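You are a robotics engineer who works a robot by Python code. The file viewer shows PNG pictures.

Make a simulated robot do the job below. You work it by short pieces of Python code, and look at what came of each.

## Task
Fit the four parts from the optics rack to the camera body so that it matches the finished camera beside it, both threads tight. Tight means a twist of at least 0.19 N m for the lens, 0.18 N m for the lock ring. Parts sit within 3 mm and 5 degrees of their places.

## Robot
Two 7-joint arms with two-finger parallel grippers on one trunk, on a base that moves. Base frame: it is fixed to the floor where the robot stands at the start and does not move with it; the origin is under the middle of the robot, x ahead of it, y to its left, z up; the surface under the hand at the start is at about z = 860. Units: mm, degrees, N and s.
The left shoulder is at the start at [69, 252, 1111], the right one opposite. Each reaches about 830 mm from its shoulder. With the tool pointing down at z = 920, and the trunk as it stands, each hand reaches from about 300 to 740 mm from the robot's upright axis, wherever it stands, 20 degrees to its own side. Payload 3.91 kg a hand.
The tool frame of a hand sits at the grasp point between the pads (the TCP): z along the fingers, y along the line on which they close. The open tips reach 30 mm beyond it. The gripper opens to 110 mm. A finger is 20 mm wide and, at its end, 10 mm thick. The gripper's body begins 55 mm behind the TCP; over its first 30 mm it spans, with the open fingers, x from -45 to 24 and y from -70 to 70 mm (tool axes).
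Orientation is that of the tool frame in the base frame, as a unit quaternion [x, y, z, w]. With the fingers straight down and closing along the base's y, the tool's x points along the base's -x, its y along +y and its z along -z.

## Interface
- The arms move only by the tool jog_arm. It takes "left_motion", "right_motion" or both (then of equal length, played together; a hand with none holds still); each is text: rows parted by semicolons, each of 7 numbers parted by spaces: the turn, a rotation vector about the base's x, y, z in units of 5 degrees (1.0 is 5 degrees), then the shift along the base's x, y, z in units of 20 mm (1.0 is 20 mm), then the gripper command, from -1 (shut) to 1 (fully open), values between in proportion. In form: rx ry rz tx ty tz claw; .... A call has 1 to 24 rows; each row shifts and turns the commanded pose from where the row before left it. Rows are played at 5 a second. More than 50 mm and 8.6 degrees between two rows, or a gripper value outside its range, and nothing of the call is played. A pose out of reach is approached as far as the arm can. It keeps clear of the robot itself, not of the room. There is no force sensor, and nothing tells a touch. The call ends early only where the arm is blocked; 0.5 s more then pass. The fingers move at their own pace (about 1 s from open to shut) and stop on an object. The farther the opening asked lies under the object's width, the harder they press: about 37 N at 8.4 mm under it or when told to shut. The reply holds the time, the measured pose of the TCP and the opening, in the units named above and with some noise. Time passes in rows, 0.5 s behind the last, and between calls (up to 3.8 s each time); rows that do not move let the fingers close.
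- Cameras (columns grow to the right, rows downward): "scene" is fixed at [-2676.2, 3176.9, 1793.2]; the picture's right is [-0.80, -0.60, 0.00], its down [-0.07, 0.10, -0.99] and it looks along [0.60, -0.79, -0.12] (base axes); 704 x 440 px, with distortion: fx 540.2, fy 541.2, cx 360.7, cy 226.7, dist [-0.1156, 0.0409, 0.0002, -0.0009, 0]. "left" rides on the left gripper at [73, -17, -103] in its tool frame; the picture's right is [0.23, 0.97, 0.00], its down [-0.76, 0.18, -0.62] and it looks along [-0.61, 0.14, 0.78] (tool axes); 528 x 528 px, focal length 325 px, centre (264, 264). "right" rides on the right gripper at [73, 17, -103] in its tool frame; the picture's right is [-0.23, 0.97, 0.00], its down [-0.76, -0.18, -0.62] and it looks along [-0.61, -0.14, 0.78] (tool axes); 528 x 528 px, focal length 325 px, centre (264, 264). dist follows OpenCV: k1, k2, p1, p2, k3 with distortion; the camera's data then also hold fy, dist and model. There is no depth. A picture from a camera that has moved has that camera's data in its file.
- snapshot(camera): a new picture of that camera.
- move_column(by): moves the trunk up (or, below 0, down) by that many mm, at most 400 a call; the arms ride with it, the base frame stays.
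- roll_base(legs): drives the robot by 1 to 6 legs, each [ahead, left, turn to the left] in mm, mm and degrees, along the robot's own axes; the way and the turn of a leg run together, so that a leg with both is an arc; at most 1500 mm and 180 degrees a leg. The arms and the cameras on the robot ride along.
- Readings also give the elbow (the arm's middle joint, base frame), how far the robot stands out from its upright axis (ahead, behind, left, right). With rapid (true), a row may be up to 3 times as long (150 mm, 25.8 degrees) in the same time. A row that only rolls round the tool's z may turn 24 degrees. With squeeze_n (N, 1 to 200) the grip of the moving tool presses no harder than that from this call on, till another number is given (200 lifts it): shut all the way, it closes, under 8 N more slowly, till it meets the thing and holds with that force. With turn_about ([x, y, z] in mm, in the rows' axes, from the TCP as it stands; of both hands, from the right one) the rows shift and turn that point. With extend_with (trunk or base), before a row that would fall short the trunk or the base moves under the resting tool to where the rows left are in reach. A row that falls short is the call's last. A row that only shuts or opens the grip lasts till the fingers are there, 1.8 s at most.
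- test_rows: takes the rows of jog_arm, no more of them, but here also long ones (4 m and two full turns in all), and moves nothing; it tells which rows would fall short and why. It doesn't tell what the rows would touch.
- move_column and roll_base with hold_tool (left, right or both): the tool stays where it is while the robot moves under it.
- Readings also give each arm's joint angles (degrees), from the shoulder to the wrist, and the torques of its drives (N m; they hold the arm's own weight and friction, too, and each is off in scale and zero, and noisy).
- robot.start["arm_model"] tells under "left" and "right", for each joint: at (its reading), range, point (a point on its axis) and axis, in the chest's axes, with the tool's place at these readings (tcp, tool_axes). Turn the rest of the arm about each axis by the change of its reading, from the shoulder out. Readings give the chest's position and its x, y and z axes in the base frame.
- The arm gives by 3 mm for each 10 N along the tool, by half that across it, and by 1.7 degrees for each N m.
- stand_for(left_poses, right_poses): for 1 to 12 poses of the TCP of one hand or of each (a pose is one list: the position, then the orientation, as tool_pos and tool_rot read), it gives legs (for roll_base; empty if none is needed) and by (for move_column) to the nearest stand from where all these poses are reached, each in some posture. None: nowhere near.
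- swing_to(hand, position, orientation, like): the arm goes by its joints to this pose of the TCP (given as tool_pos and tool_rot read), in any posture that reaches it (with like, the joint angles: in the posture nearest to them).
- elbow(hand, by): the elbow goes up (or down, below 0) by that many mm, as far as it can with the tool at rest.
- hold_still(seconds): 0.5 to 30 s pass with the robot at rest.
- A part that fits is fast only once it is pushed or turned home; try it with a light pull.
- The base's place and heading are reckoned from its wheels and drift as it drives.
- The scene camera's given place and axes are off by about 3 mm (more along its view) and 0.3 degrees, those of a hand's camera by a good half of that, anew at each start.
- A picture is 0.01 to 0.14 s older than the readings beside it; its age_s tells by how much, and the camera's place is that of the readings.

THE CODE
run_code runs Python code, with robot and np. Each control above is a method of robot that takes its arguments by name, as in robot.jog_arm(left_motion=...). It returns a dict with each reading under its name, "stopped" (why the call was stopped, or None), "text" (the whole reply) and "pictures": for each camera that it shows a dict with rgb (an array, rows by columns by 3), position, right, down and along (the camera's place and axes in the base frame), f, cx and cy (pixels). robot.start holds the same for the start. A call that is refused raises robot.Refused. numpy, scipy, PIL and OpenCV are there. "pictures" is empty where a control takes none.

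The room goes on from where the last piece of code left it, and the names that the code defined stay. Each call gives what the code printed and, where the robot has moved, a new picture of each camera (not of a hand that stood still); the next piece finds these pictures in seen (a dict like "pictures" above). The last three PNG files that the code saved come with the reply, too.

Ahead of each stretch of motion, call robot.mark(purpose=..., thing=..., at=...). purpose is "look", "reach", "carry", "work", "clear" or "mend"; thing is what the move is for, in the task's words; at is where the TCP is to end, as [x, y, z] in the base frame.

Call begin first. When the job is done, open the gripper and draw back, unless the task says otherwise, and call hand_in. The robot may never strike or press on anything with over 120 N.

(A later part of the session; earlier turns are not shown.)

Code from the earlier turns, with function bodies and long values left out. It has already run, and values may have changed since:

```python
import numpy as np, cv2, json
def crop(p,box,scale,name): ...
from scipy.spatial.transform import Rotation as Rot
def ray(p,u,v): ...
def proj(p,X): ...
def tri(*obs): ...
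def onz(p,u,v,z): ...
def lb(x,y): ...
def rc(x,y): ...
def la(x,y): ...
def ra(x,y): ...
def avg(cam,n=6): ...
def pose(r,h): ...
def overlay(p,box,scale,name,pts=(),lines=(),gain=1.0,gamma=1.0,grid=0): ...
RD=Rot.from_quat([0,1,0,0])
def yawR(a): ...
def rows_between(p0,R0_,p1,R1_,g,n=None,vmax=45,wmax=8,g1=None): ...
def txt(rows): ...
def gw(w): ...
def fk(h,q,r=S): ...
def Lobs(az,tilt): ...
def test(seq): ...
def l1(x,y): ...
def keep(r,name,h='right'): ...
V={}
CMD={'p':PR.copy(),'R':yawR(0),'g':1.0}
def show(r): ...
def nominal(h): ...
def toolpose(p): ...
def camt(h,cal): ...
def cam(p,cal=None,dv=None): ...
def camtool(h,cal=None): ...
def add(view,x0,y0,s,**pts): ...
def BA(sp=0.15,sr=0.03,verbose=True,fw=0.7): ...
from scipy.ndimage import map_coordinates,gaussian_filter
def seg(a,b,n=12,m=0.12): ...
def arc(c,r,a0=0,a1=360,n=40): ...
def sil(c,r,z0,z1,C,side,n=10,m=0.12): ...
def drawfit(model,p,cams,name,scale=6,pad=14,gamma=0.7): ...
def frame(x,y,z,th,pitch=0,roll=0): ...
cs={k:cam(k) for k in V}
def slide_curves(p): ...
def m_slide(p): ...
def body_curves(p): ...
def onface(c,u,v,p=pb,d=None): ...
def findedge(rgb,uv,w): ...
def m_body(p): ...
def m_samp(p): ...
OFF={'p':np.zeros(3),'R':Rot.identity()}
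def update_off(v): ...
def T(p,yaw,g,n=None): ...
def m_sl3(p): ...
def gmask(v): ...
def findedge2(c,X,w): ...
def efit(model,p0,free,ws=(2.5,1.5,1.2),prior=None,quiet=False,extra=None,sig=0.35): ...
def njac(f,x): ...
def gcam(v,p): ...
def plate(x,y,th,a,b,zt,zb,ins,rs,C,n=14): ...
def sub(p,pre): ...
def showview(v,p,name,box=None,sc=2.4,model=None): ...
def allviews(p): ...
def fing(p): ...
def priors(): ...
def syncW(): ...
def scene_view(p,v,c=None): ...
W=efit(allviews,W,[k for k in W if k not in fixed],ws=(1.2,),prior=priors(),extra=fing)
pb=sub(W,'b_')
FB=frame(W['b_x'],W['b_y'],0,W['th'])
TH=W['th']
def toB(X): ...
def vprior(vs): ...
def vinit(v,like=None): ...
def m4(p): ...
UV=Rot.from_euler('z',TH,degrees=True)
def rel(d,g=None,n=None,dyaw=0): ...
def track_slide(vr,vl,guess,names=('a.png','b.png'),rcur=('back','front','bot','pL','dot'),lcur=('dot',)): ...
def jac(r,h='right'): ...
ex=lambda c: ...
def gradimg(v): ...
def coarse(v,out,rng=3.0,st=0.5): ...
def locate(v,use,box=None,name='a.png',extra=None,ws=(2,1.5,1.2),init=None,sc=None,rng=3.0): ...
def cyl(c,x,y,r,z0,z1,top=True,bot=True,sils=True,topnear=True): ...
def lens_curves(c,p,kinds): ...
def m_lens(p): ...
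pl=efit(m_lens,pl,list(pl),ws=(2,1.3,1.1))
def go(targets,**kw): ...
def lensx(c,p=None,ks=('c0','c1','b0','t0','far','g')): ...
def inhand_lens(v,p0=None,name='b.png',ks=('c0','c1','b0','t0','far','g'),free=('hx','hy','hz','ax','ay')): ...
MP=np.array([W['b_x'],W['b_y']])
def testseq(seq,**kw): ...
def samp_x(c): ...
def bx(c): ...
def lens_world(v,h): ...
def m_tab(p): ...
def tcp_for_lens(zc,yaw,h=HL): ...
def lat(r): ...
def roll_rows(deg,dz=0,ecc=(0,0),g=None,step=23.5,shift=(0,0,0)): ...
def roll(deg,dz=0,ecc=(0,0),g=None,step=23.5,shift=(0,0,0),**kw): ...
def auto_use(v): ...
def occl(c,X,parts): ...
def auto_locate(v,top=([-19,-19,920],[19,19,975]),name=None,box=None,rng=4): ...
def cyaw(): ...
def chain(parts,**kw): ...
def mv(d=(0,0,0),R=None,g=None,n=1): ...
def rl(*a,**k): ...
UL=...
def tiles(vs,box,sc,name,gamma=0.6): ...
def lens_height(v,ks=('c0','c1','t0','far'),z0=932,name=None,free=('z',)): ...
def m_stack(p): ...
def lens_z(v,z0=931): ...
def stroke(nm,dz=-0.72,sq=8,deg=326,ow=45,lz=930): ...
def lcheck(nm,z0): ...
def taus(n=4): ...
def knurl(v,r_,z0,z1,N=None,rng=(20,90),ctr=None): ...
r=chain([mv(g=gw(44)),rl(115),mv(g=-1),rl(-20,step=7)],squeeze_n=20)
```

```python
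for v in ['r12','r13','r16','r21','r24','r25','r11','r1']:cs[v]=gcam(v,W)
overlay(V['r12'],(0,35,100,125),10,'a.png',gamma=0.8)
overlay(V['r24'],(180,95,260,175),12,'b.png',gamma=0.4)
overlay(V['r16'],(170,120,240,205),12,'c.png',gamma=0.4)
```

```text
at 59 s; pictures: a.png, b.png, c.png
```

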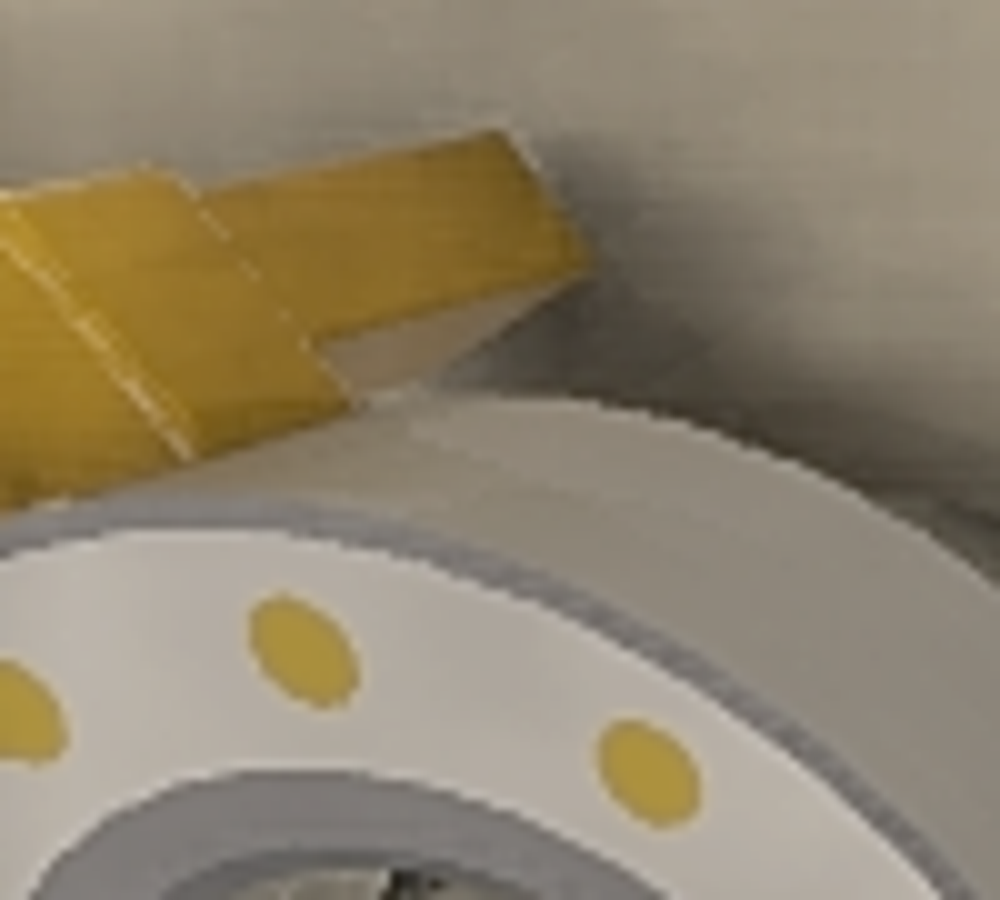

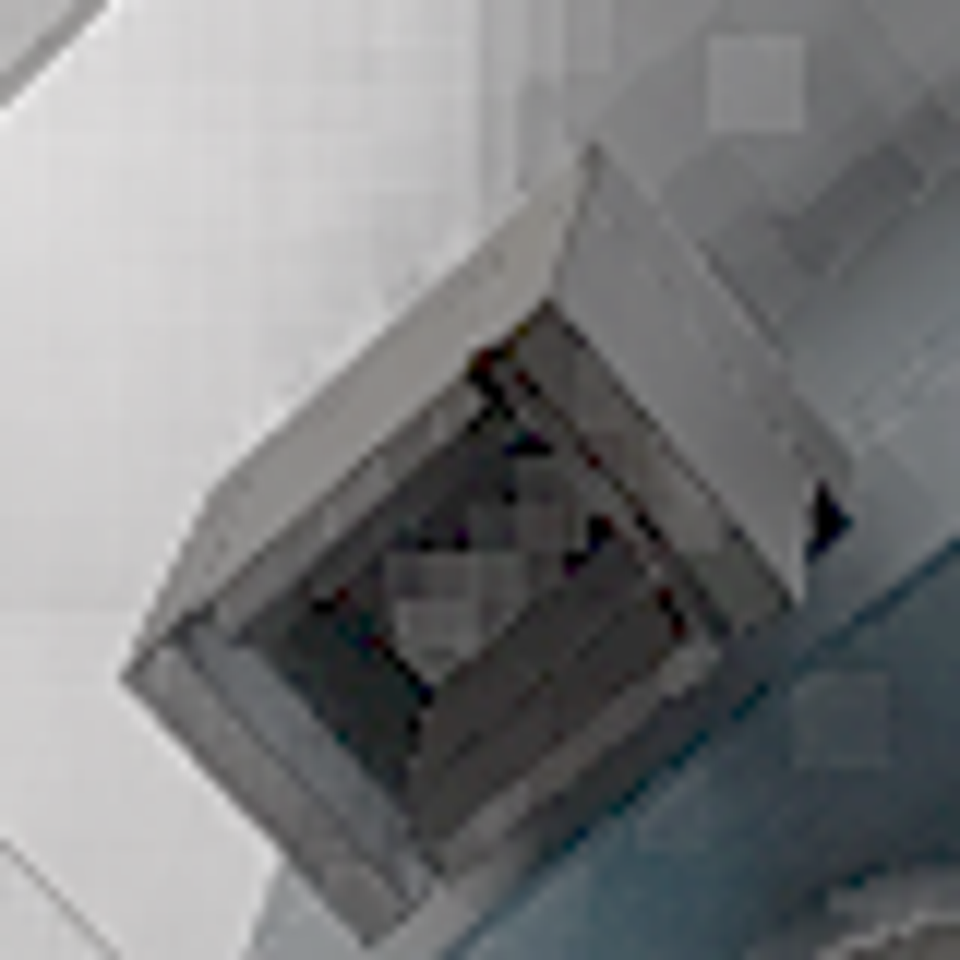

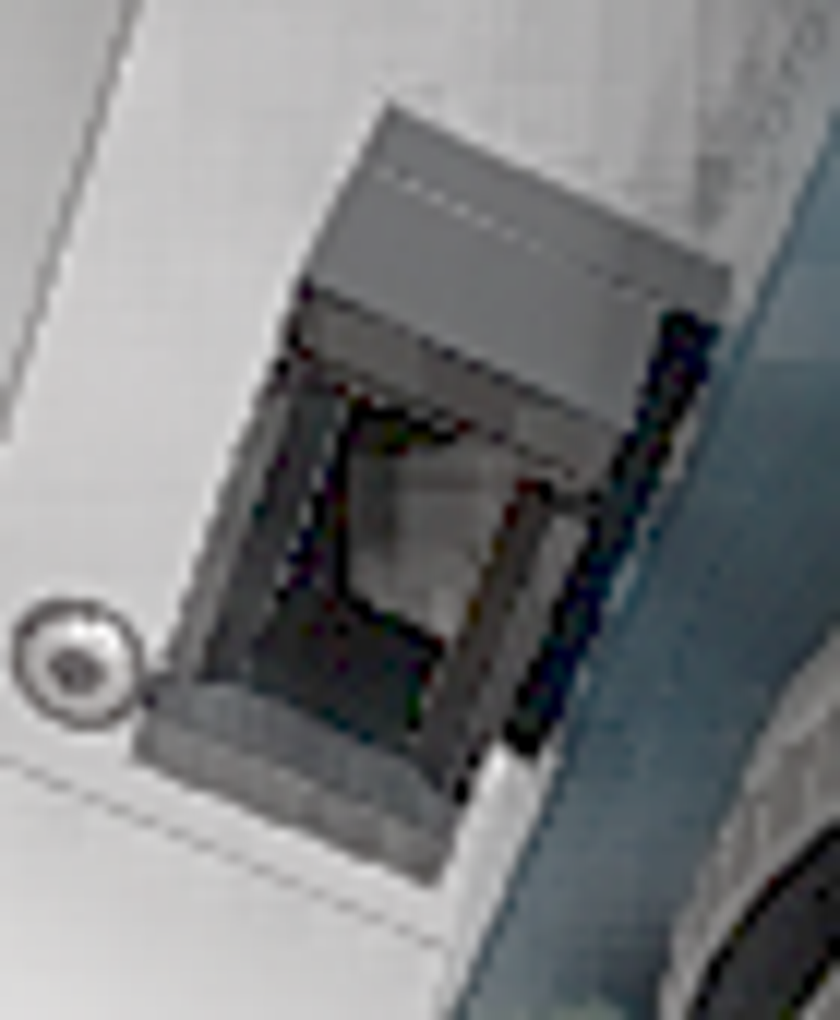

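```python
overlay(V['r25'],(0,270,100,375),9,'a.png',gamma=0.5)
overlay(V['r1'],(158,240,198,290),20,'b.png',gamma=0.8)
overlay(V['r25'],(290,115,365,200),12,'c.png',gamma=0.4)
```

```text
at 59 s; pictures: a.png, b.png, c.png
```

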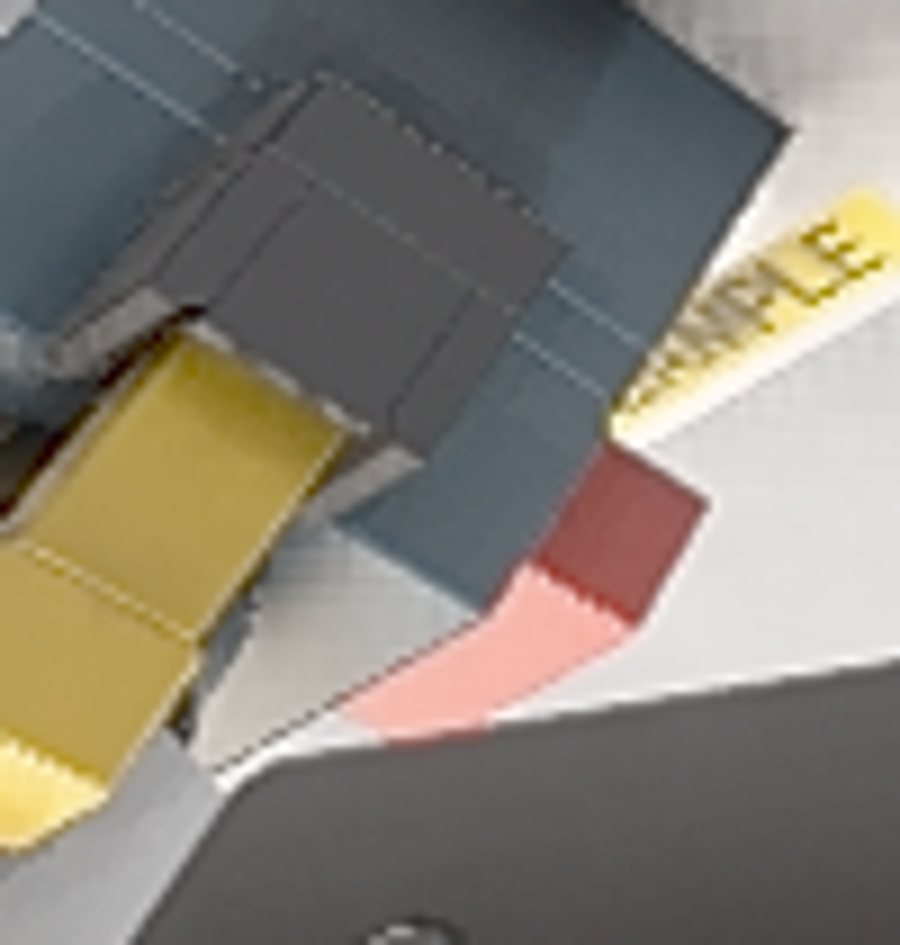

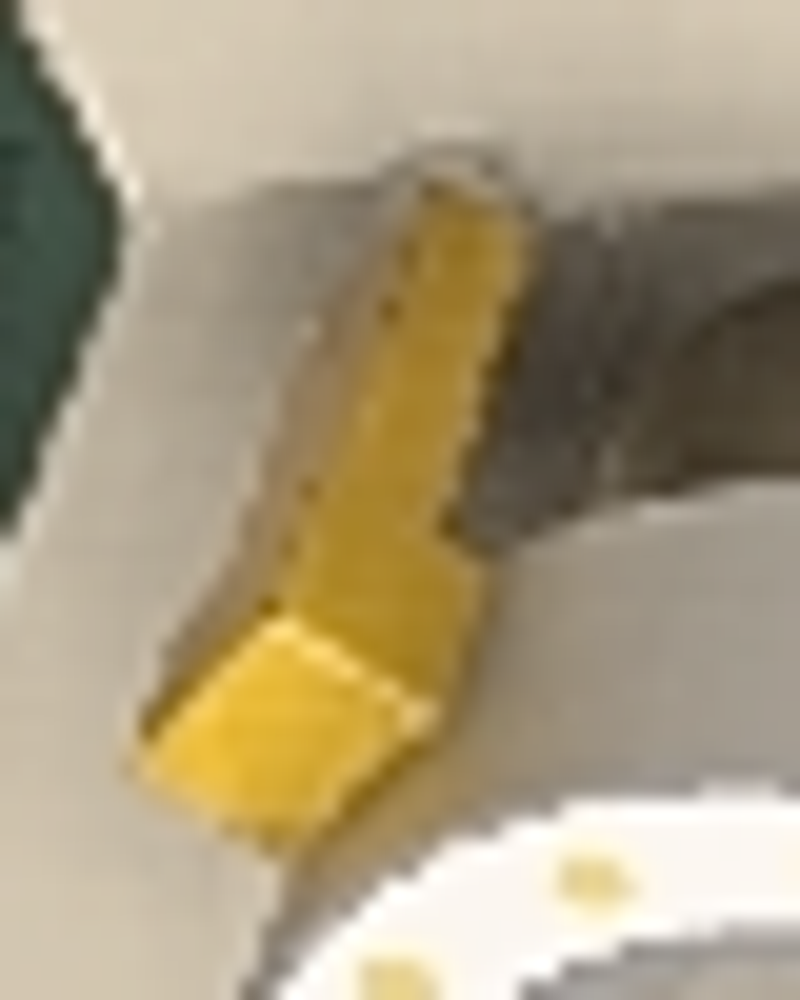

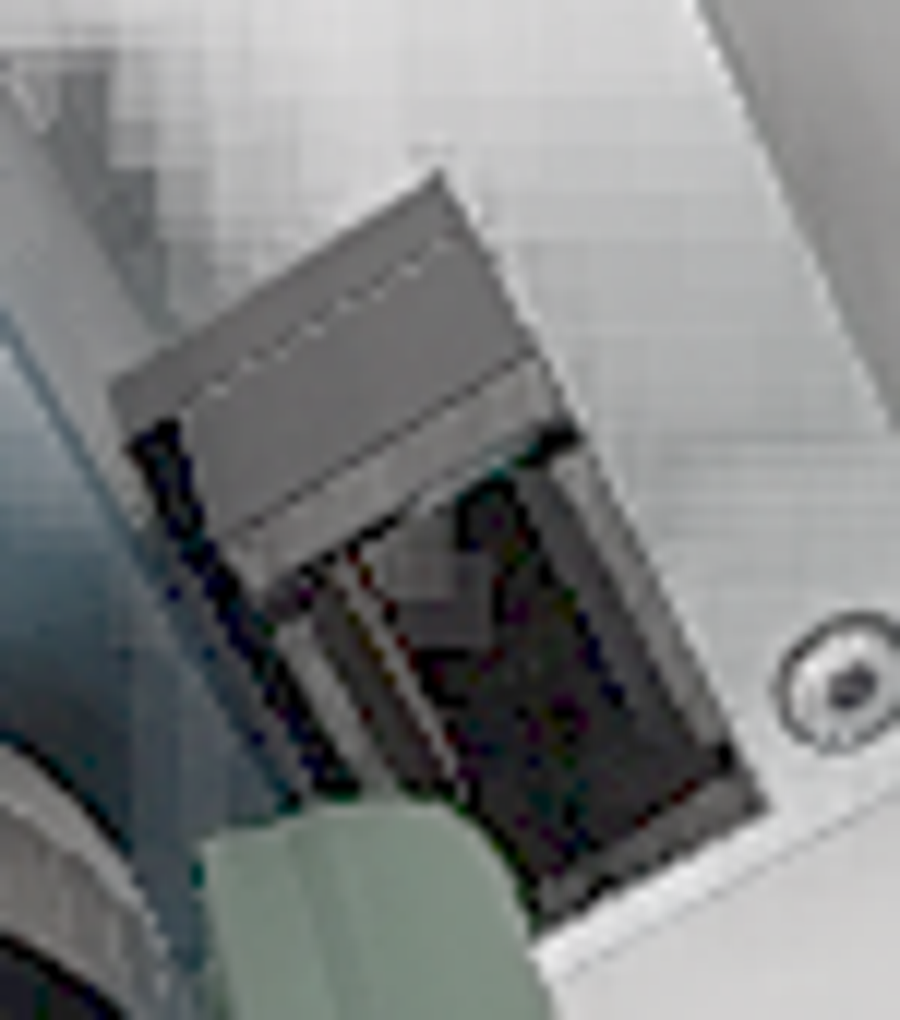

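```python
def o24(x,y):return (cs['r24'],180+x/12,95+y/12)
def o16(x,y):return (cs['r16'],170+x/12,120+y/12)
def o25(x,y):return (cs['r25'],290+x/12,115+y/12)
for n,ob in [('out -u',[o24(550,298),o16(300,285),o25(768,803)]),('out +u',[o24(120,680),o16(132,755),o25(537,350)]),('in +u',[o24(367,948),o16(437,885),o25(228,545)]),('in -u',[o24(795,603),o16(622,432)]),('bot -u',[o24(593,143),o16(388,100)]),('bot +u',[o24(208,497),o25(437,170)])]:
    X,e=tri(*ob);print(n,toB(X),e)
def o12(x,y):return (cs['r12'],x/10,35+y/10)
def o1(x,y):return (cs['r1'],158+x/20,240+y/20)
def o11(x,y):return (cs['r11'],x/4.5,y/4.5)
LC=np.array([W['L_x'],W['L_y'],0])
for n,ob in [('tip out',[o12(497,130),o1(425,178),o11(84,55)]),('tip in',[o12(592,265),o1(540,222),o11(118,119)]),('arm in top',[o12(193,458),o1(437,718)]),('arm out top',[o12(-15,200),o1(285,612)]),('arm in bot',[o12(355,407),o1(485,565)])]:
    X,e=tri(*ob);d=X-LC;print(n,X,e,'r %.2f az %.2f'%(np.hypot(*d[:2]),np.degrees(np.arctan2(d[1],d[0]))%360))
for x,y in [(285,612),(130,765),(280,862),(437,718)]:
    d=onz(*o1(x,y),910.5)-LC;print('r %.2f az %.2f'%(np.hypot(*d[:2]),np.degrees(np.arctan2(d[1],d[0]))%360))
print(CMD['p'],cyaw())
```

```text
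out -u [-10.24 -40.38 923.61] [0.25, 0.13, 0.14]
out +u [ 10.26 -40.4  923.82] [0.76, 0.63, 0.17]
in +u [ 10.16 -27.81 924.1 ] [0.92, 0.74, 0.43]
in -u [-10.61 -27.78 924.72] [0.68, 0.65]
bot -u [ -9.77 -40.42 900.18] [0.62, 0.58]
bot +u [ 10.68 -40.38 903.03] [0.02, 0.02]
tip out [ 615.72 -202.32  871.7 ] [0.97, 0.24, 0.51] r 37.34 az 219.93
tip in [ 619.85 -197.87  870.97] [0.42, 0.72, 1.56] r 31.32 az 218.55
arm in top [ 620.97 -194.92  909.69] [0.18, 0.06] r 28.65 az 215.34
arm out top [ 614.29 -201.33  909.98] [0.81, 0.28] r 37.84 az 217.41
arm in bot [ 620.96 -194.96  897.9 ] [0.07, 0.03] r 28.68 az 215.38
r 38.09 az 216.29
r 38.19 az 236.56
r 29.57 az 240.21
r 29.05 az 214.25
[543.49 106.72 961.72] 171.89373469928796
at 59 s; pictures: none, as the robot has not moved
```

```python
OFF['p']=np.array([1.0,-0.6,0.0]);OFF['R']=Rot.identity()
def to(p,dyaw=0,g=None,n=1):
    def f():
        tp=np.array(p,float)-OFF['p'];gg=CMD['g'] if g is None else g
        rows,_,Rr,_=roll_rows(dyaw,step=abs(dyaw)/n+1e-6) if dyaw else ([[0]*7 for i in range(n)],0,CMD['R'],0)
        d=(tp-CMD['p'])/n/20
        return [rw[:3]+list(d)+[gg] for rw in rows],tp,Rr,gg
    return f
def dry(parts):
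    save=dict(CMD);rows=[]
    for f in parts:
        rw,p,Rr,g=f();rows+=rw;CMD.update(p=p,R=Rr,g=g)
    CMD.update(save);s=robot.test_rows(right_motion=txt(rows))['text'];print(len(rows),s);return s.startswith('every')
RP=LC[:2]
dy=-292-(cyaw()-360)
up=[mv(g=gw(52)),mv((0,0,22),g=gw(60)),mv((0,0,26),g=gw(66))]
trav=[to([MP[0]+22,MP[1]-55,1014],dy*2/9,gw(80),2),to([RP[0]-5,RP[1]+18,985],dy*6/9,gw(84),6),to([RP[0],RP[1],968],dy/9,gw(84),1)]
if dry(up+trav+[to([RP[0],RP[1],929],0,None,2)]):
    robot.mark(purpose='clear',thing='lens',at=[MP[0],MP[1],1010])
    r=chain(up,squeeze_n=200)
    robot.mark(purpose='reach',thing='ring light',at=[RP[0],RP[1],968])
    r=chain(trav)
    keep(r,'r26');keep(r,'l26','left')
    overlay(V['l26'],(155,95,295,270),6,'b.png',gamma=0.7)
```

```text
14 every row is in reach
t 60.1 stopped None | pos [542.9, 110.4, 1010.5] rot(err,yaw) [  0.01  -0.11 172.2 ] w 66.1
   q [122.8, -13.1, -77.4, 51.0, -94.3, 101.6, 71.9] tau [25.96, -0.3, 9.13, 0.57, 0.01, 0.06, -0.09]
  lateral force by arm (u,v) [-0.5  -0.18] tau7 -0.09 tau1,3 25.96 9.13
Traceback (most recent call last):
  File "code60", line 23, in <module>
    r=chain(trav)
  File "code47", line 9, in chain
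    r=robot.jog_arm(right_motion=txt(rows),**kw)
Refused: row 1 steps farther than a row can; nothing moved
at 60 s; pictures: scene, right
```

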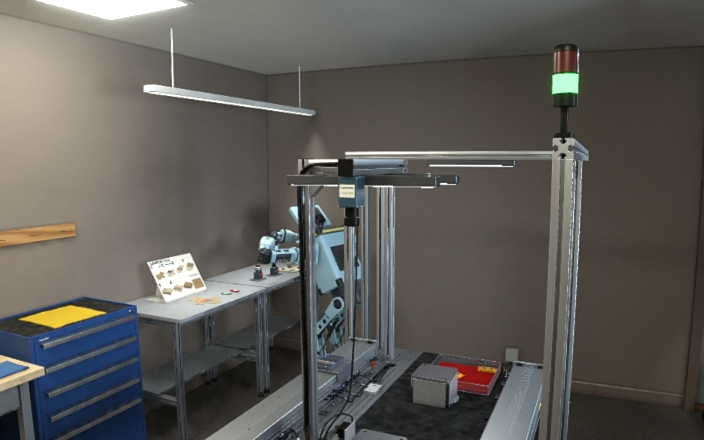

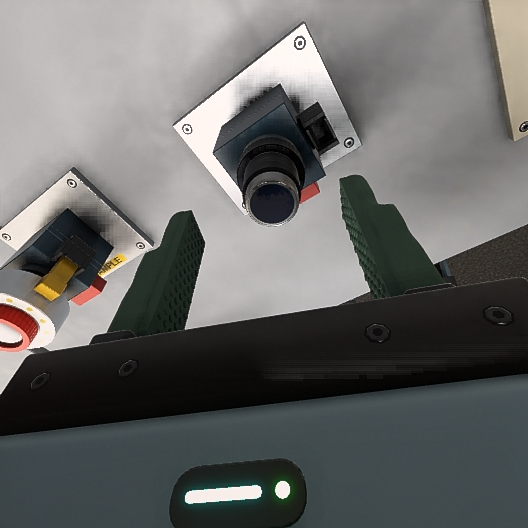

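```python
keep(r,'r26a')
trav=[to([MP[0]+22,MP[1]-55,1014],dy*3/13,gw(80),3),to([RP[0]-5,RP[1]+18,985],dy*8/13,gw(84),8),to([RP[0],RP[1],968],dy*2/13,gw(84),2)]
r=chain(trav)
keep(r,'r26');keep(r,'l26','left')
overlay(V['l26'],(155,95,295,270),6,'b.png',gamma=0.7)
```

```text
t 63.1 stopped None | pos [644.3, -174.4, 967.2] rot(err,yaw) [ 0.19 -0.13 67.82] w 84.5
   q [116.3, 21.0, -75.8, 61.1, -98.3, 100.4, 151.3] tau [28.47, 0.02, 10.43, 1.78, 0.01, 0.05, -0.11]
  lateral force by arm (u,v) [-0.49  0.07] tau7 -0.11 tau1,3 28.47 10.43
at 63 s; pictures: scene, right, b.png
```

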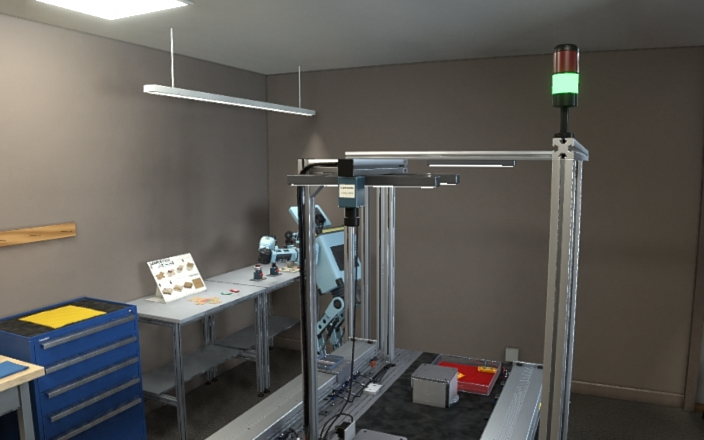

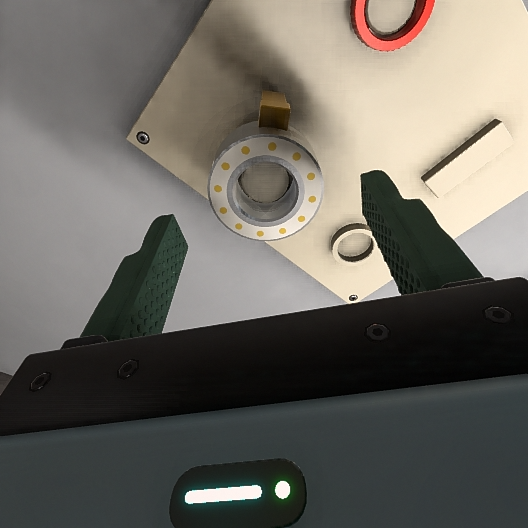

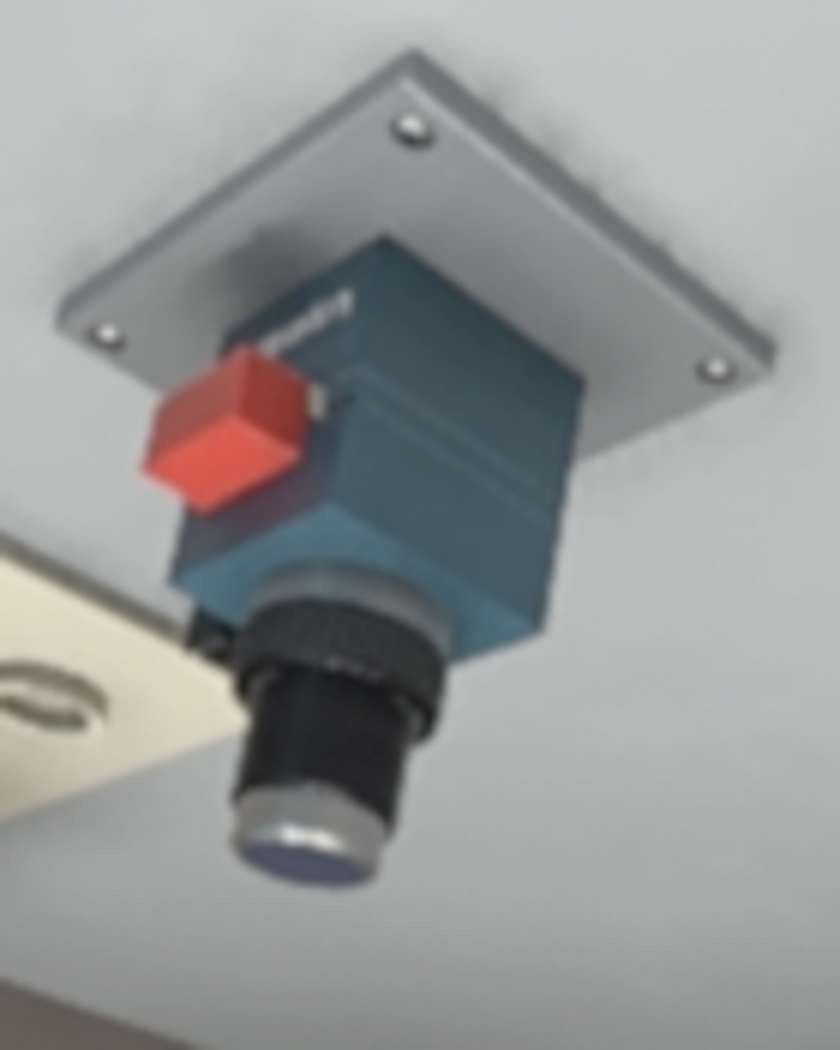

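```python
c=locate('r26',dict(rack=[(2,0),(1,0)],obj='l'),name='a.png',rng=4.5,box=(100,0,528,320));update_off('r26');cs['r26']=c
def light_curves(p,C,ks):
    """light frame: origin on axis at top face, x toward the plug; C camera in that frame"""
    az=np.degrees(np.arctan2(C[1],C[0]));w=p['pw']/2;r1=p['p1'];r0=p['p0'];za=-p['za'];zb=-p['h'];zt=-p['zt'];o=[0,0,0]
    D=dict(wo=lambda:[arc(o,p['wo'],n=36)],wi=lambda:[arc(o,p['wi'],n=28)],
      dots=lambda:[arc([p['dr']*np.cos(np.radians(a+p['da'])),p['dr']*np.sin(np.radians(a+p['da'])),0],p['ds'],n=8) for a in range(0,360,30)],
      top=lambda:[seg([r1,-w,za],[r1,w,za],8),seg([29.5,-w,za],[r1,-w,za],6),seg([29.5,w,za],[r1,w,za],6)],
      tip=lambda:[seg([r1,-w,zt],[r1,w,zt],8)],vm=lambda:[seg([r1,-w,za],[r1,-w,zt],10)],vp=lambda:[seg([r1,w,za],[r1,w,zt],10)],
      side=lambda:[seg([r0,-w,zt],[r1,-w,zt],5),seg([r0,-w,zt],[r0,-w,zt+14],6)],tm=lambda:[seg([29.5,-w,za],[r1,-w,za],6)])
    return sum([D[k]() for k in ks],[])
def m_light(p):
    F=frame(p['x'],p['y'],p['z'],p['az']);out=[]
    for v,ks in [('r26',['wo','wi','dots','top','tip','vm']),('r12',['wo','wi','dots','side','vm','tm']),('r1',['wo','wi','top','side']),('r11',['wo','wi','dots','side']),('r13',['wo','wi','dots'])]:
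        out+=[(cs[v],F(X)) for X in light_curves(p,[1,0,0],ks)]
    return out
pr_=dict(x=644.35,y=-178.35,z=920.5,az=226.6,wo=27.87,wi=19.0,dr=23.4,da=0,ds=1.8,pw=13,p0=30.8,p1=37.4,za=10.5,h=22.5,zt=49.5)
for k in range(1):
    d=onz(cs['r26'],273,146,920.5)-LC;print(np.hypot(*d[:2]),np.degrees(np.arctan2(d[1],d[0]))%360)
pr_['da']=np.degrees(np.arctan2(d[1],d[0]))%360-226.6
pr_=efit(m_light,pr_,[k for k in pr_ if k!='h'],ws=(2.5,1.5,1.2))
drawfit(m_light,pr_,[cs['r26'],cs['r12']],'b.png')
auto_locate('r26a',name=None);lens_z('r26a',929.5)
for ks in [('c0',),('t0',),('far',),('g',)]:lens_height('l26',ks,z0=929)
```

```text
r26 TCP(B) [  35.   -298.11  967.58] rot [ 0.15 -0.09 67.72] cmd [  33.55 -298.58  968.  ] dv [ 0.91 -1.54  0.7  -0.11 -0.02 -0.14] sd [0.09 0.09 0.14 0.05 0.06 0.04]
actual [ 644.65 -176.98  967.58] [ 0.15 -0.09 67.72] off [ 1.31  0.77 -0.42] [ 0.14  0.11 -0.28]
23.702562527747904 227.4060242550419
x=644.58(0.02) y=-178.40(0.02) z=920.43(0.03) az=227.85(0.09) wo=27.67(0.02) wi=19.27(0.03) dr=23.59(0.02) da=-0.25(0.10) ds=1.86(0.02) pw=13.45(0.09) p0=31.07(0.07) p1=37.67(0.06) za=10.95(0.12) zt=50.51(0.23) | med px 0.19 n=569
r26a TCP(B) [   1.57    1.18 1010.99] rot [ -0.     0.07 172.15] cmd [  33.55 -298.58  968.  ] dv [ 1.79 -2.39 -0.42  0.05 -0.1  -0.01] sd [0.12 0.1  0.09 0.03 0.06 0.03]
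r26a z=930.08(0.10) | med px 0.38 n=90
l26 TCP(B) [ -94.93  188.86 1047.28] rot [ -0.02 -35.   -41.82] cmd [  33.55 -298.58  968.  ] dv [-0.13  1.09 -1.74  0.06  0.04  0.08] sd [0.26 0.14 0.21 0.04 0.08 0.03]
z=929.17(0.14) | med px 0.11 n=15
l26 TCP(B) [ -94.93  188.86 1047.28] rot [ -0.02 -35.   -41.82] cmd [  33.55 -298.58  968.  ] dv [-0.13  1.09 -1.74  0.06  0.04  0.08] sd [0.26 0.14 0.21 0.04 0.08 0.03]
z=930.20(0.14) | med px 0.07 n=13
l26 TCP(B) [ -94.93  188.86 1047.28] rot [ -0.02 -35.   -41.82] cmd [  33.55 -298.58  968.  ] dv [-0.13  1.09 -1.74  0.06  0.04  0.08] sd [0.26 0.14 0.21 0.04 0.08 0.03]
z=928.87(0.12) | med px 0.09 n=15
l26 TCP(B) [ -94.93  188.86 1047.28] rot [ -0.02 -35.   -41.82] cmd [  33.55 -298.58  968.  ] dv [-0.13  1.09 -1.74  0.06  0.04  0.08] sd [0.26 0.14 0.21 0.04 0.08 0.03]
z=929.74(0.10) | med px 0.10 n=26
at 63 s; pictures: a.png, b.png
```

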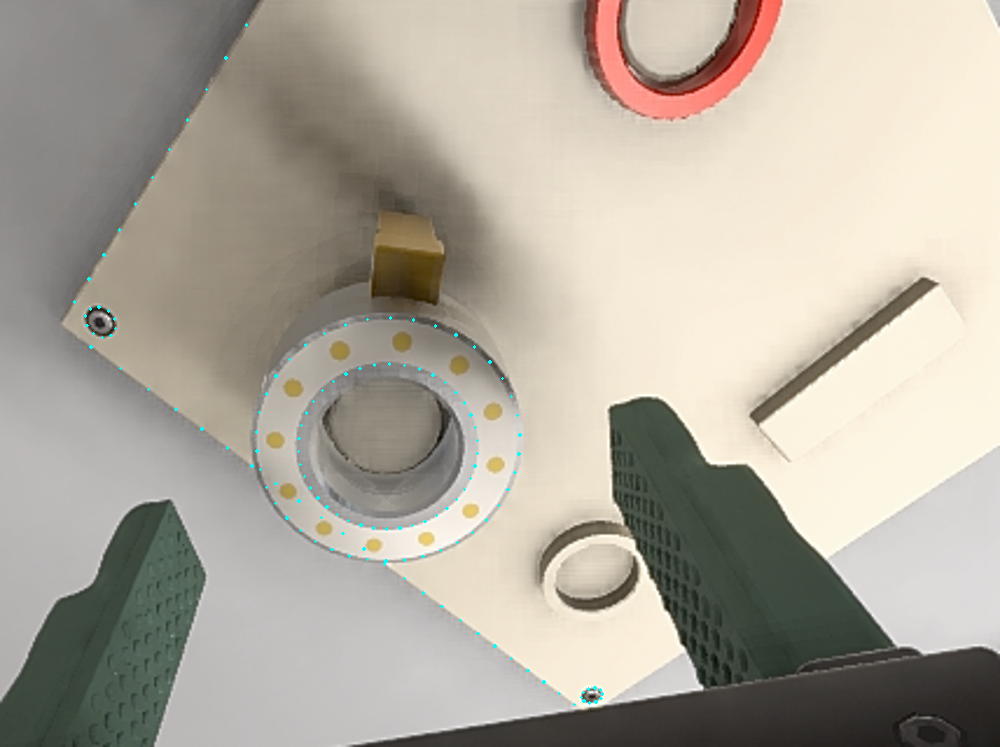

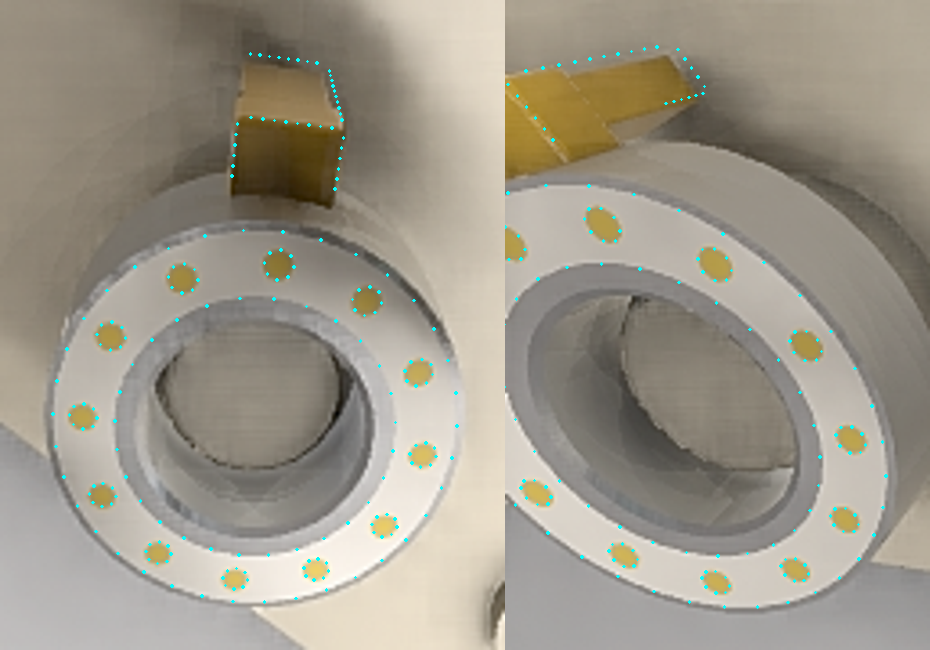

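```python
RP=np.array([pr_['x'],pr_['y']]);OFF['p']=np.array([1.3,0.6,0.3])
robot.mark(purpose='reach',thing='ring light',at=[RP[0],RP[1],930])
r=chain([to([RP[0],RP[1],942],0,gw(74),2),to([RP[0],RP[1],930],0,gw(72),2),mv(g=-1)])
keep(r,'r27')
c=locate('r27',dict(rack=[(2,0),(1,0)],obj='r'),name='a.png',rng=4.5,box=(60,0,528,330));update_off('r27')
def inhand_light(v,p0,name='b.png',ks=('wo','wi','dots','top'),ws=(2.5,1.5,1.2)):
    ct=camtool('right');ct['rgb']=V[v]['rgb'];ct['mask']=gmask(v)
    def m(p):
        Rl=Rot.from_euler('zxy',[p['az'],p['ax'],p['ay']],degrees=True)
        return [(ct,RD.inv().apply(Rl.apply(X)+[p['hx'],p['hy'],p['hz']])) for X in light_curves(pr_,[1,0,0],ks)]
    p=efit(m,p0,['hx','hy','hz','az','ax','ay'],ws=ws,prior=dict(ax=(0,1),ay=(0,1)))
    if name:drawfit(m,p,[ct],name,gamma=0.6)
    return p
g27=inhand_light('r27',dict(hx=0,hy=0,hz=pr_['z']-c['P'][2],az=227.85-67.8,ax=0,ay=0))
```

```text
t 65.1 stopped None | pos [642.7, -177.4, 929.1] rot(err,yaw) [ 0.19 -0.13 68.4 ] w 57.3
   q [113.0, 21.5, -76.8, 61.9, -99.8, 97.1, 150.8] tau [28.46, -0.23, 10.34, 1.06, 0.05, 0.06, -0.11]
  lateral force by arm (u,v) [-0.61  0.21] tau7 -0.11 tau1,3 28.46 10.34
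r27 TCP(B) [  34.09 -299.08  930.3 ] rot [ 0.05 -0.05 68.3 ] cmd [  33.21 -299.78  929.7 ] dv [ 0.37 -1.49  1.69 -0.14 -0.14 -0.08] sd [0.15 0.13 0.11 0.11 0.11 0.04]
actual [ 643.98 -178.12  930.3 ] [ 0.05 -0.05 68.3 ] off [0.7  0.88 0.6 ] [0.06 0.02 0.3 ]
hx=-0.36(0.05) hy=-0.08(0.02) hz=-9.27(0.09) az=159.57(0.06) ax=-0.26(0.14) ay=0.22(0.13) | med px 0.10 n=175
at 65 s; pictures: scene, right, a.png, b.png
```

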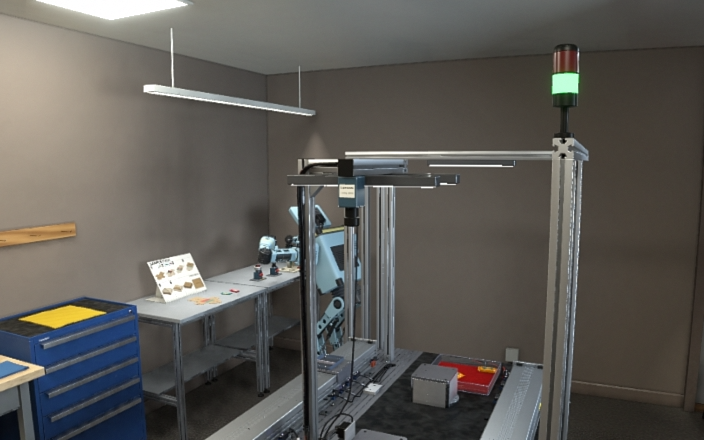

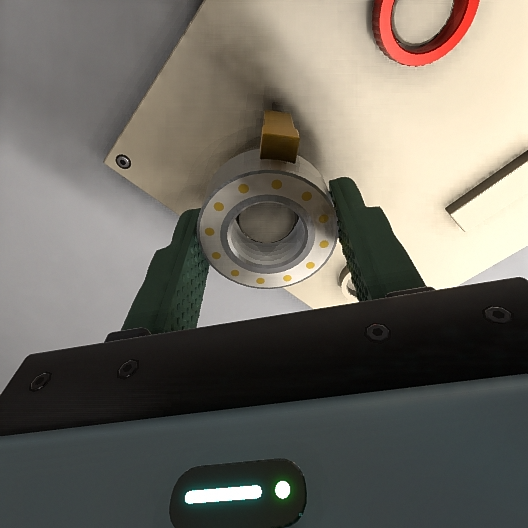

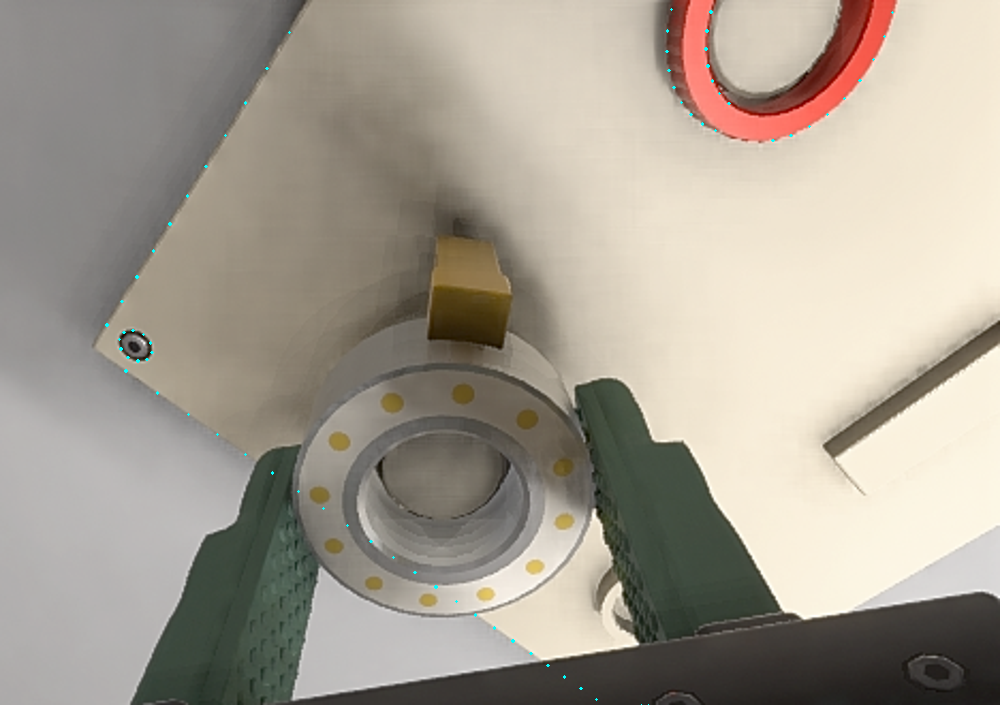

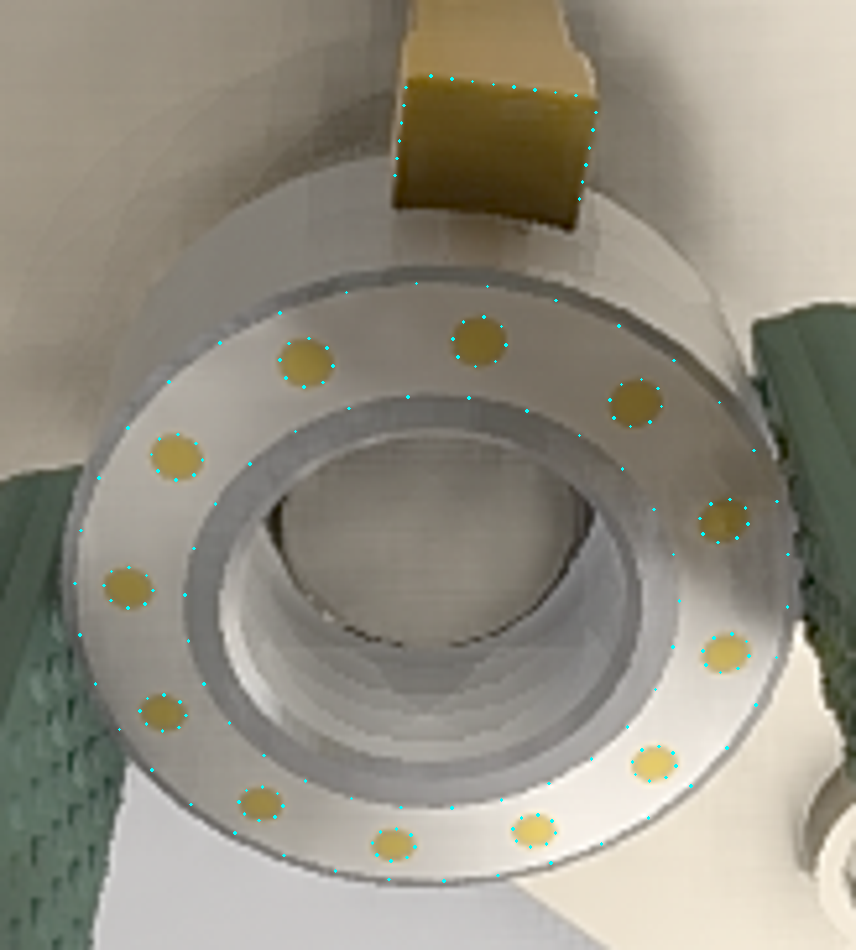

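```python
OFF['p']=np.array([1.1,-0.2,0.3])
yt=282.78-159.45;dy=yt-cyaw()-0.1
e=Rot.from_euler('z',yt,degrees=True).apply([-0.3,-0.08,0]);tx,ty=MP-e[:2]
parts=[mv((0,0,14),n=1),mv((0,0,30),n=1),to([RP[0]-22,RP[1]+60,1012],dy*2/9,None,2),to([tx+6,ty-18,1018],dy*6/9,None,6),to([tx,ty,1014],dy/9,None,1),to([tx,ty,1008],0,None,1)]
if dry(parts):
    robot.mark(purpose='carry',thing='ring light',at=[tx,ty,1008])
    r=chain(parts);keep(r,'r28');keep(r,'l28','left')
    c=auto_locate('r28',top=([-30,-38,920],[30,30,1000]),name='a.png',box=(130,20,400,330));update_off('r28')
    g28=inhand_light('r28',g27,name=None)
    def light_world(v,g):
        c=cam(v);Rl=c['Q']*RD.inv();Rg=Rl*Rot.from_euler('zxy',[g['az'],g['ax'],g['ay']],degrees=True);P=c['P']+Rl.apply([g['hx'],g['hy'],g['hz']])
        print('top',toB(P),'bottom',toB(P+Rg.apply([0,0,-22.5])),'plug tip',toB(P+Rg.apply([34.1,0,-49.5])),'tilt',np.degrees(UV.inv().apply(Rg.apply([0,0,1]))[:2]),'az',(Rg.as_euler('xyz',degrees=True)[2]-TH+90))
    light_world('r28',g28)
    overlay(V['l28'],(145,120,295,310),5,'c.png',gamma=0.7)
```

```text
12 every row is in reach
t 68.0 stopped None | pos [543.7, 108.4, 1005.6] rot(err,yaw) [  0.11  -0.2  123.28] w 57.3
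   q [122.6, -12.7, -78.5, 51.2, -93.6, 100.7, 120.6] tau [25.79, 0.03, 9.16, 0.06, 0.04, 0.06, -0.08]
  lateral force by arm (u,v) [-0.61 -0.09] tau7 -0.08 tau1,3 25.79 9.16
r28 TCP(B) [   1.7    -1.01 1006.47] rot [  0.08   0.41 123.32] cmd [  -1.21    0.69 1007.7 ] dv [ 1.65 -3.38  0.76 -0.46 -0.2  -0.01] sd [0.34 0.34 0.33 0.13 0.13 0.09]
actual [ 546.45  105.39 1006.47] [  0.08   0.41 123.32] off [ 3.21 -1.02 -1.23] [-0.39 -0.15  0.09]
hx=-0.39(0.06) hy=-0.06(0.02) hz=-9.20(0.09) az=159.60(0.07) ax=-0.26(0.14) ay=0.26(0.13) | med px 0.10 n=168
top [  1.91  -1.42 997.28] bottom [  2.06  -1.64 974.78] plug tip [  2.33 -36.   948.12] tilt [-0.4   0.56] az 0.1369267563437404
at 68 s; pictures: scene, right, a.png, c.png
```

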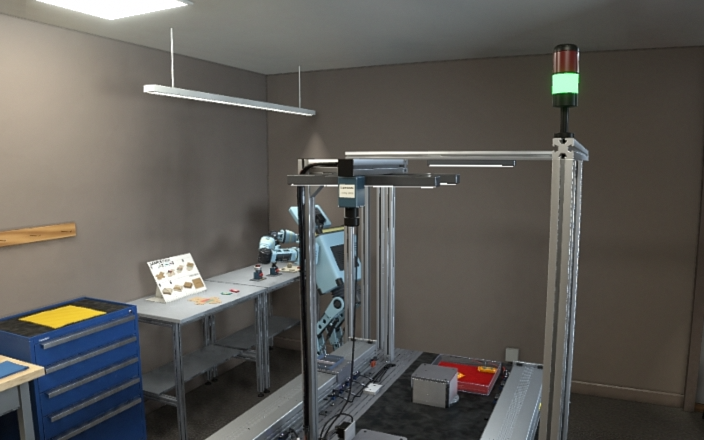

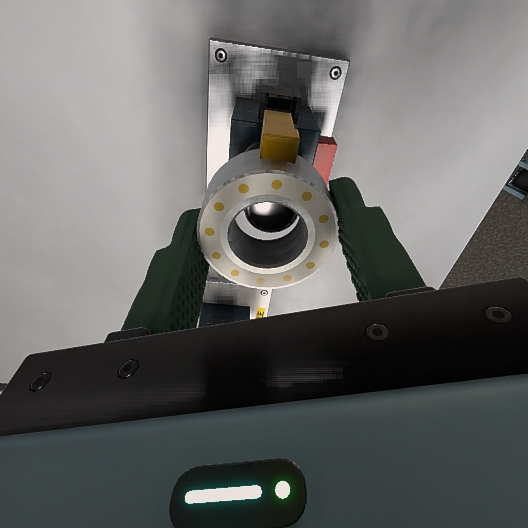

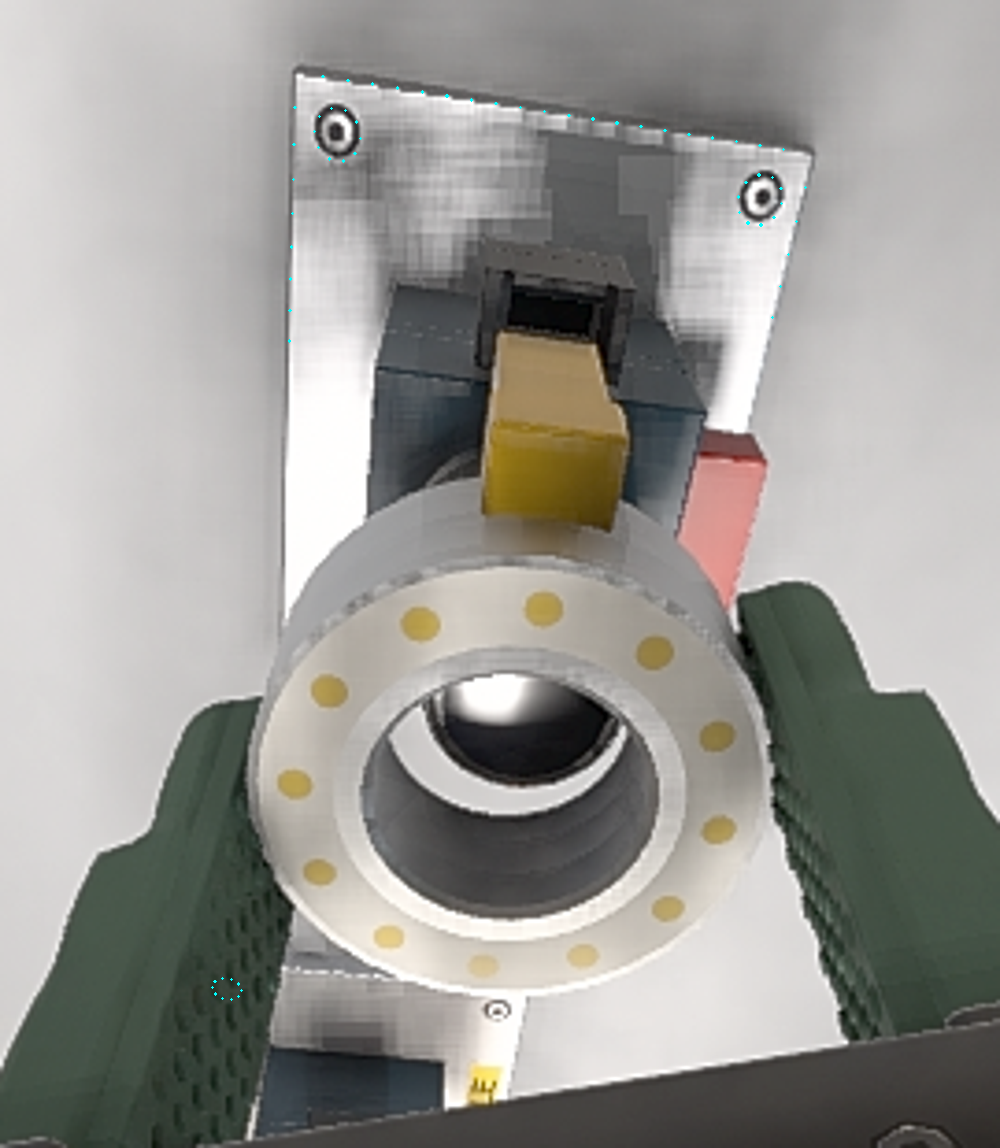

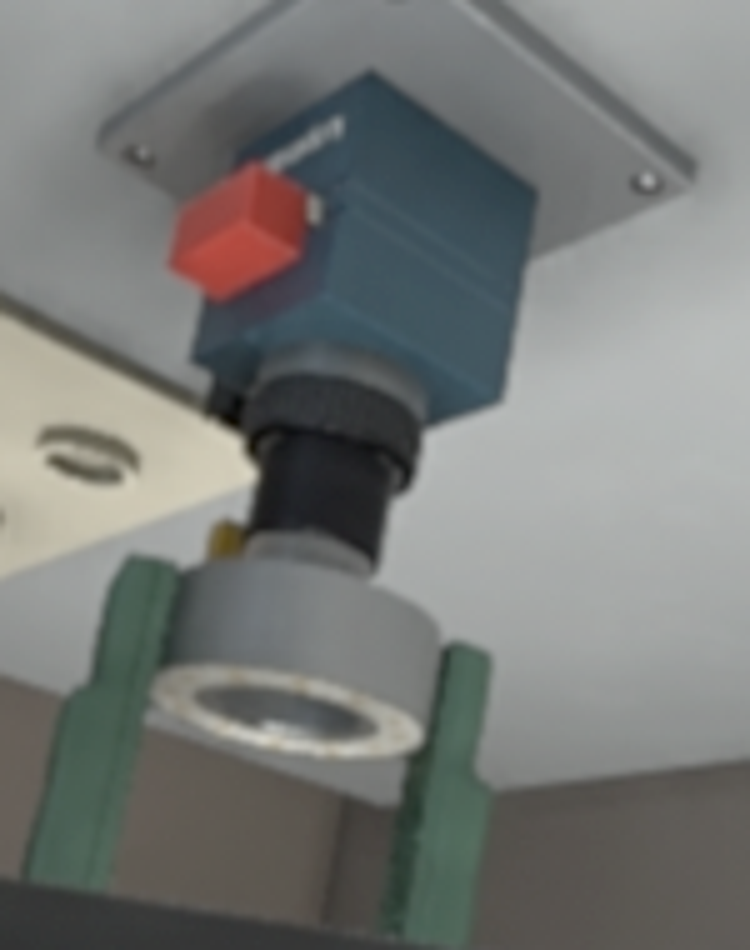

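```python
def ex28(c,lens=True):
    a=pb['a']/2;b=pb['b']/2;zt=pb['zt'];zp=W['zp'];pa=W['p_a']/2;pb_=W['p_b']/2
    e,sc=plate(W['b_x'],W['b_y'],TH,W['p_a'],W['p_b'],W['zp'],W['z0'],W['p_i'],W['rs'],c['position'],20)
    e2,sc2=plate(W['S_x'],W['S_y'],TH,W['p_a'],W['p_b'],W['zp'],W['z0'],W['p_i'],W['rs'],c['position'],20)
    out=[e[2][1],e[1][0][:14],e[0][0][:9],sc[0],sc[2],sc2[0],FB(seg([a,-b,zt],[a,-8,zt],8)),FB(seg([-a,-b,zt],[-a,-8,zt],8)),FB(seg([a,-b,zp],[a,-b,zt],8)),FB(seg([-a,-b,zp],[-a,-b,zt],8)),
      FB(seg([a,-b,zt],[a-10,-b,zt],5)),FB(seg([-a,-b,zt],[-a+8,-b,zt],5)),FB(seg([a,-b,zp],[a-10,-b,zp],5)),FB(seg([-10.2,-40.4,924],[10.2,-40.4,924],6))]
    if lens:out+=[FB(arc([0,0,929.6+41.2],pl['rf'],50,150,12))]
    return out
c=locate('r28',{},extra=ex28,name='a.png',box=(130,20,400,330),rng=4.5);light_world('r28',g28)
def left_light(v,x0,name='c.png',cx=None):
    c=locate(v,UL,name=None,init='l1');c['mask']=gmask(v)
    def m(p):
        x,y,_=FB([p['u'],p['v'],0]);C=c['position'];az=np.degrees(np.arctan2(C[1]-y,C[0]-x))
        return [(c,X) for X in [arc([x,y,p['z']],pr_['wo'],az-70,az+70,16),arc([x,y,p['z']],28.7,az+105,az+255,16),arc([x,y,p['z']-22.5],28.7,az-65,az+65,16)]+[sil([x,y],28.7,p['z']-22.5,p['z'],C,s,8) for s in (1,-1)]]
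    p=efit(m,dict(u=x0[0],v=x0[1],z=x0[2]),['u','v','z'],ws=(2.5,1.5),prior=dict(z=0.3))
    if name:drawfit(m,p,[c],name)
    return p
left_light('l28',(1.5,-1,997.3))
```

```text
r28 TCP(B) [   2.2    -0.98 1006.  ] rot [  0.16   0.06 123.28] cmd [  -1.21    0.69 1007.7 ] dv [ 2.13 -3.23  0.28 -0.21  0.05 -0.05] sd [0.12 0.11 0.15 0.05 0.06 0.05]
top [  2.38  -1.34 996.8 ] bottom [  2.46  -1.44 974.3 ] plug tip [  2.61 -35.66 947.45] tilt [-0.2   0.26] az 0.09522832955192939
l28 TCP(B) [ -94.91  188.98 1046.79] rot [  0.03 -35.08 -41.9 ] cmd [  -1.21    0.69 1007.7 ] dv [-0.13  1.24 -2.14  0.03 -0.04  0.05] sd [0.26 0.14 0.2  0.04 0.08 0.03]
u=0.71(0.59) v=0.85(0.68) z=996.88(0.25) | med px 0.21 n=44
at 68 s; pictures: a.png, c.png
```

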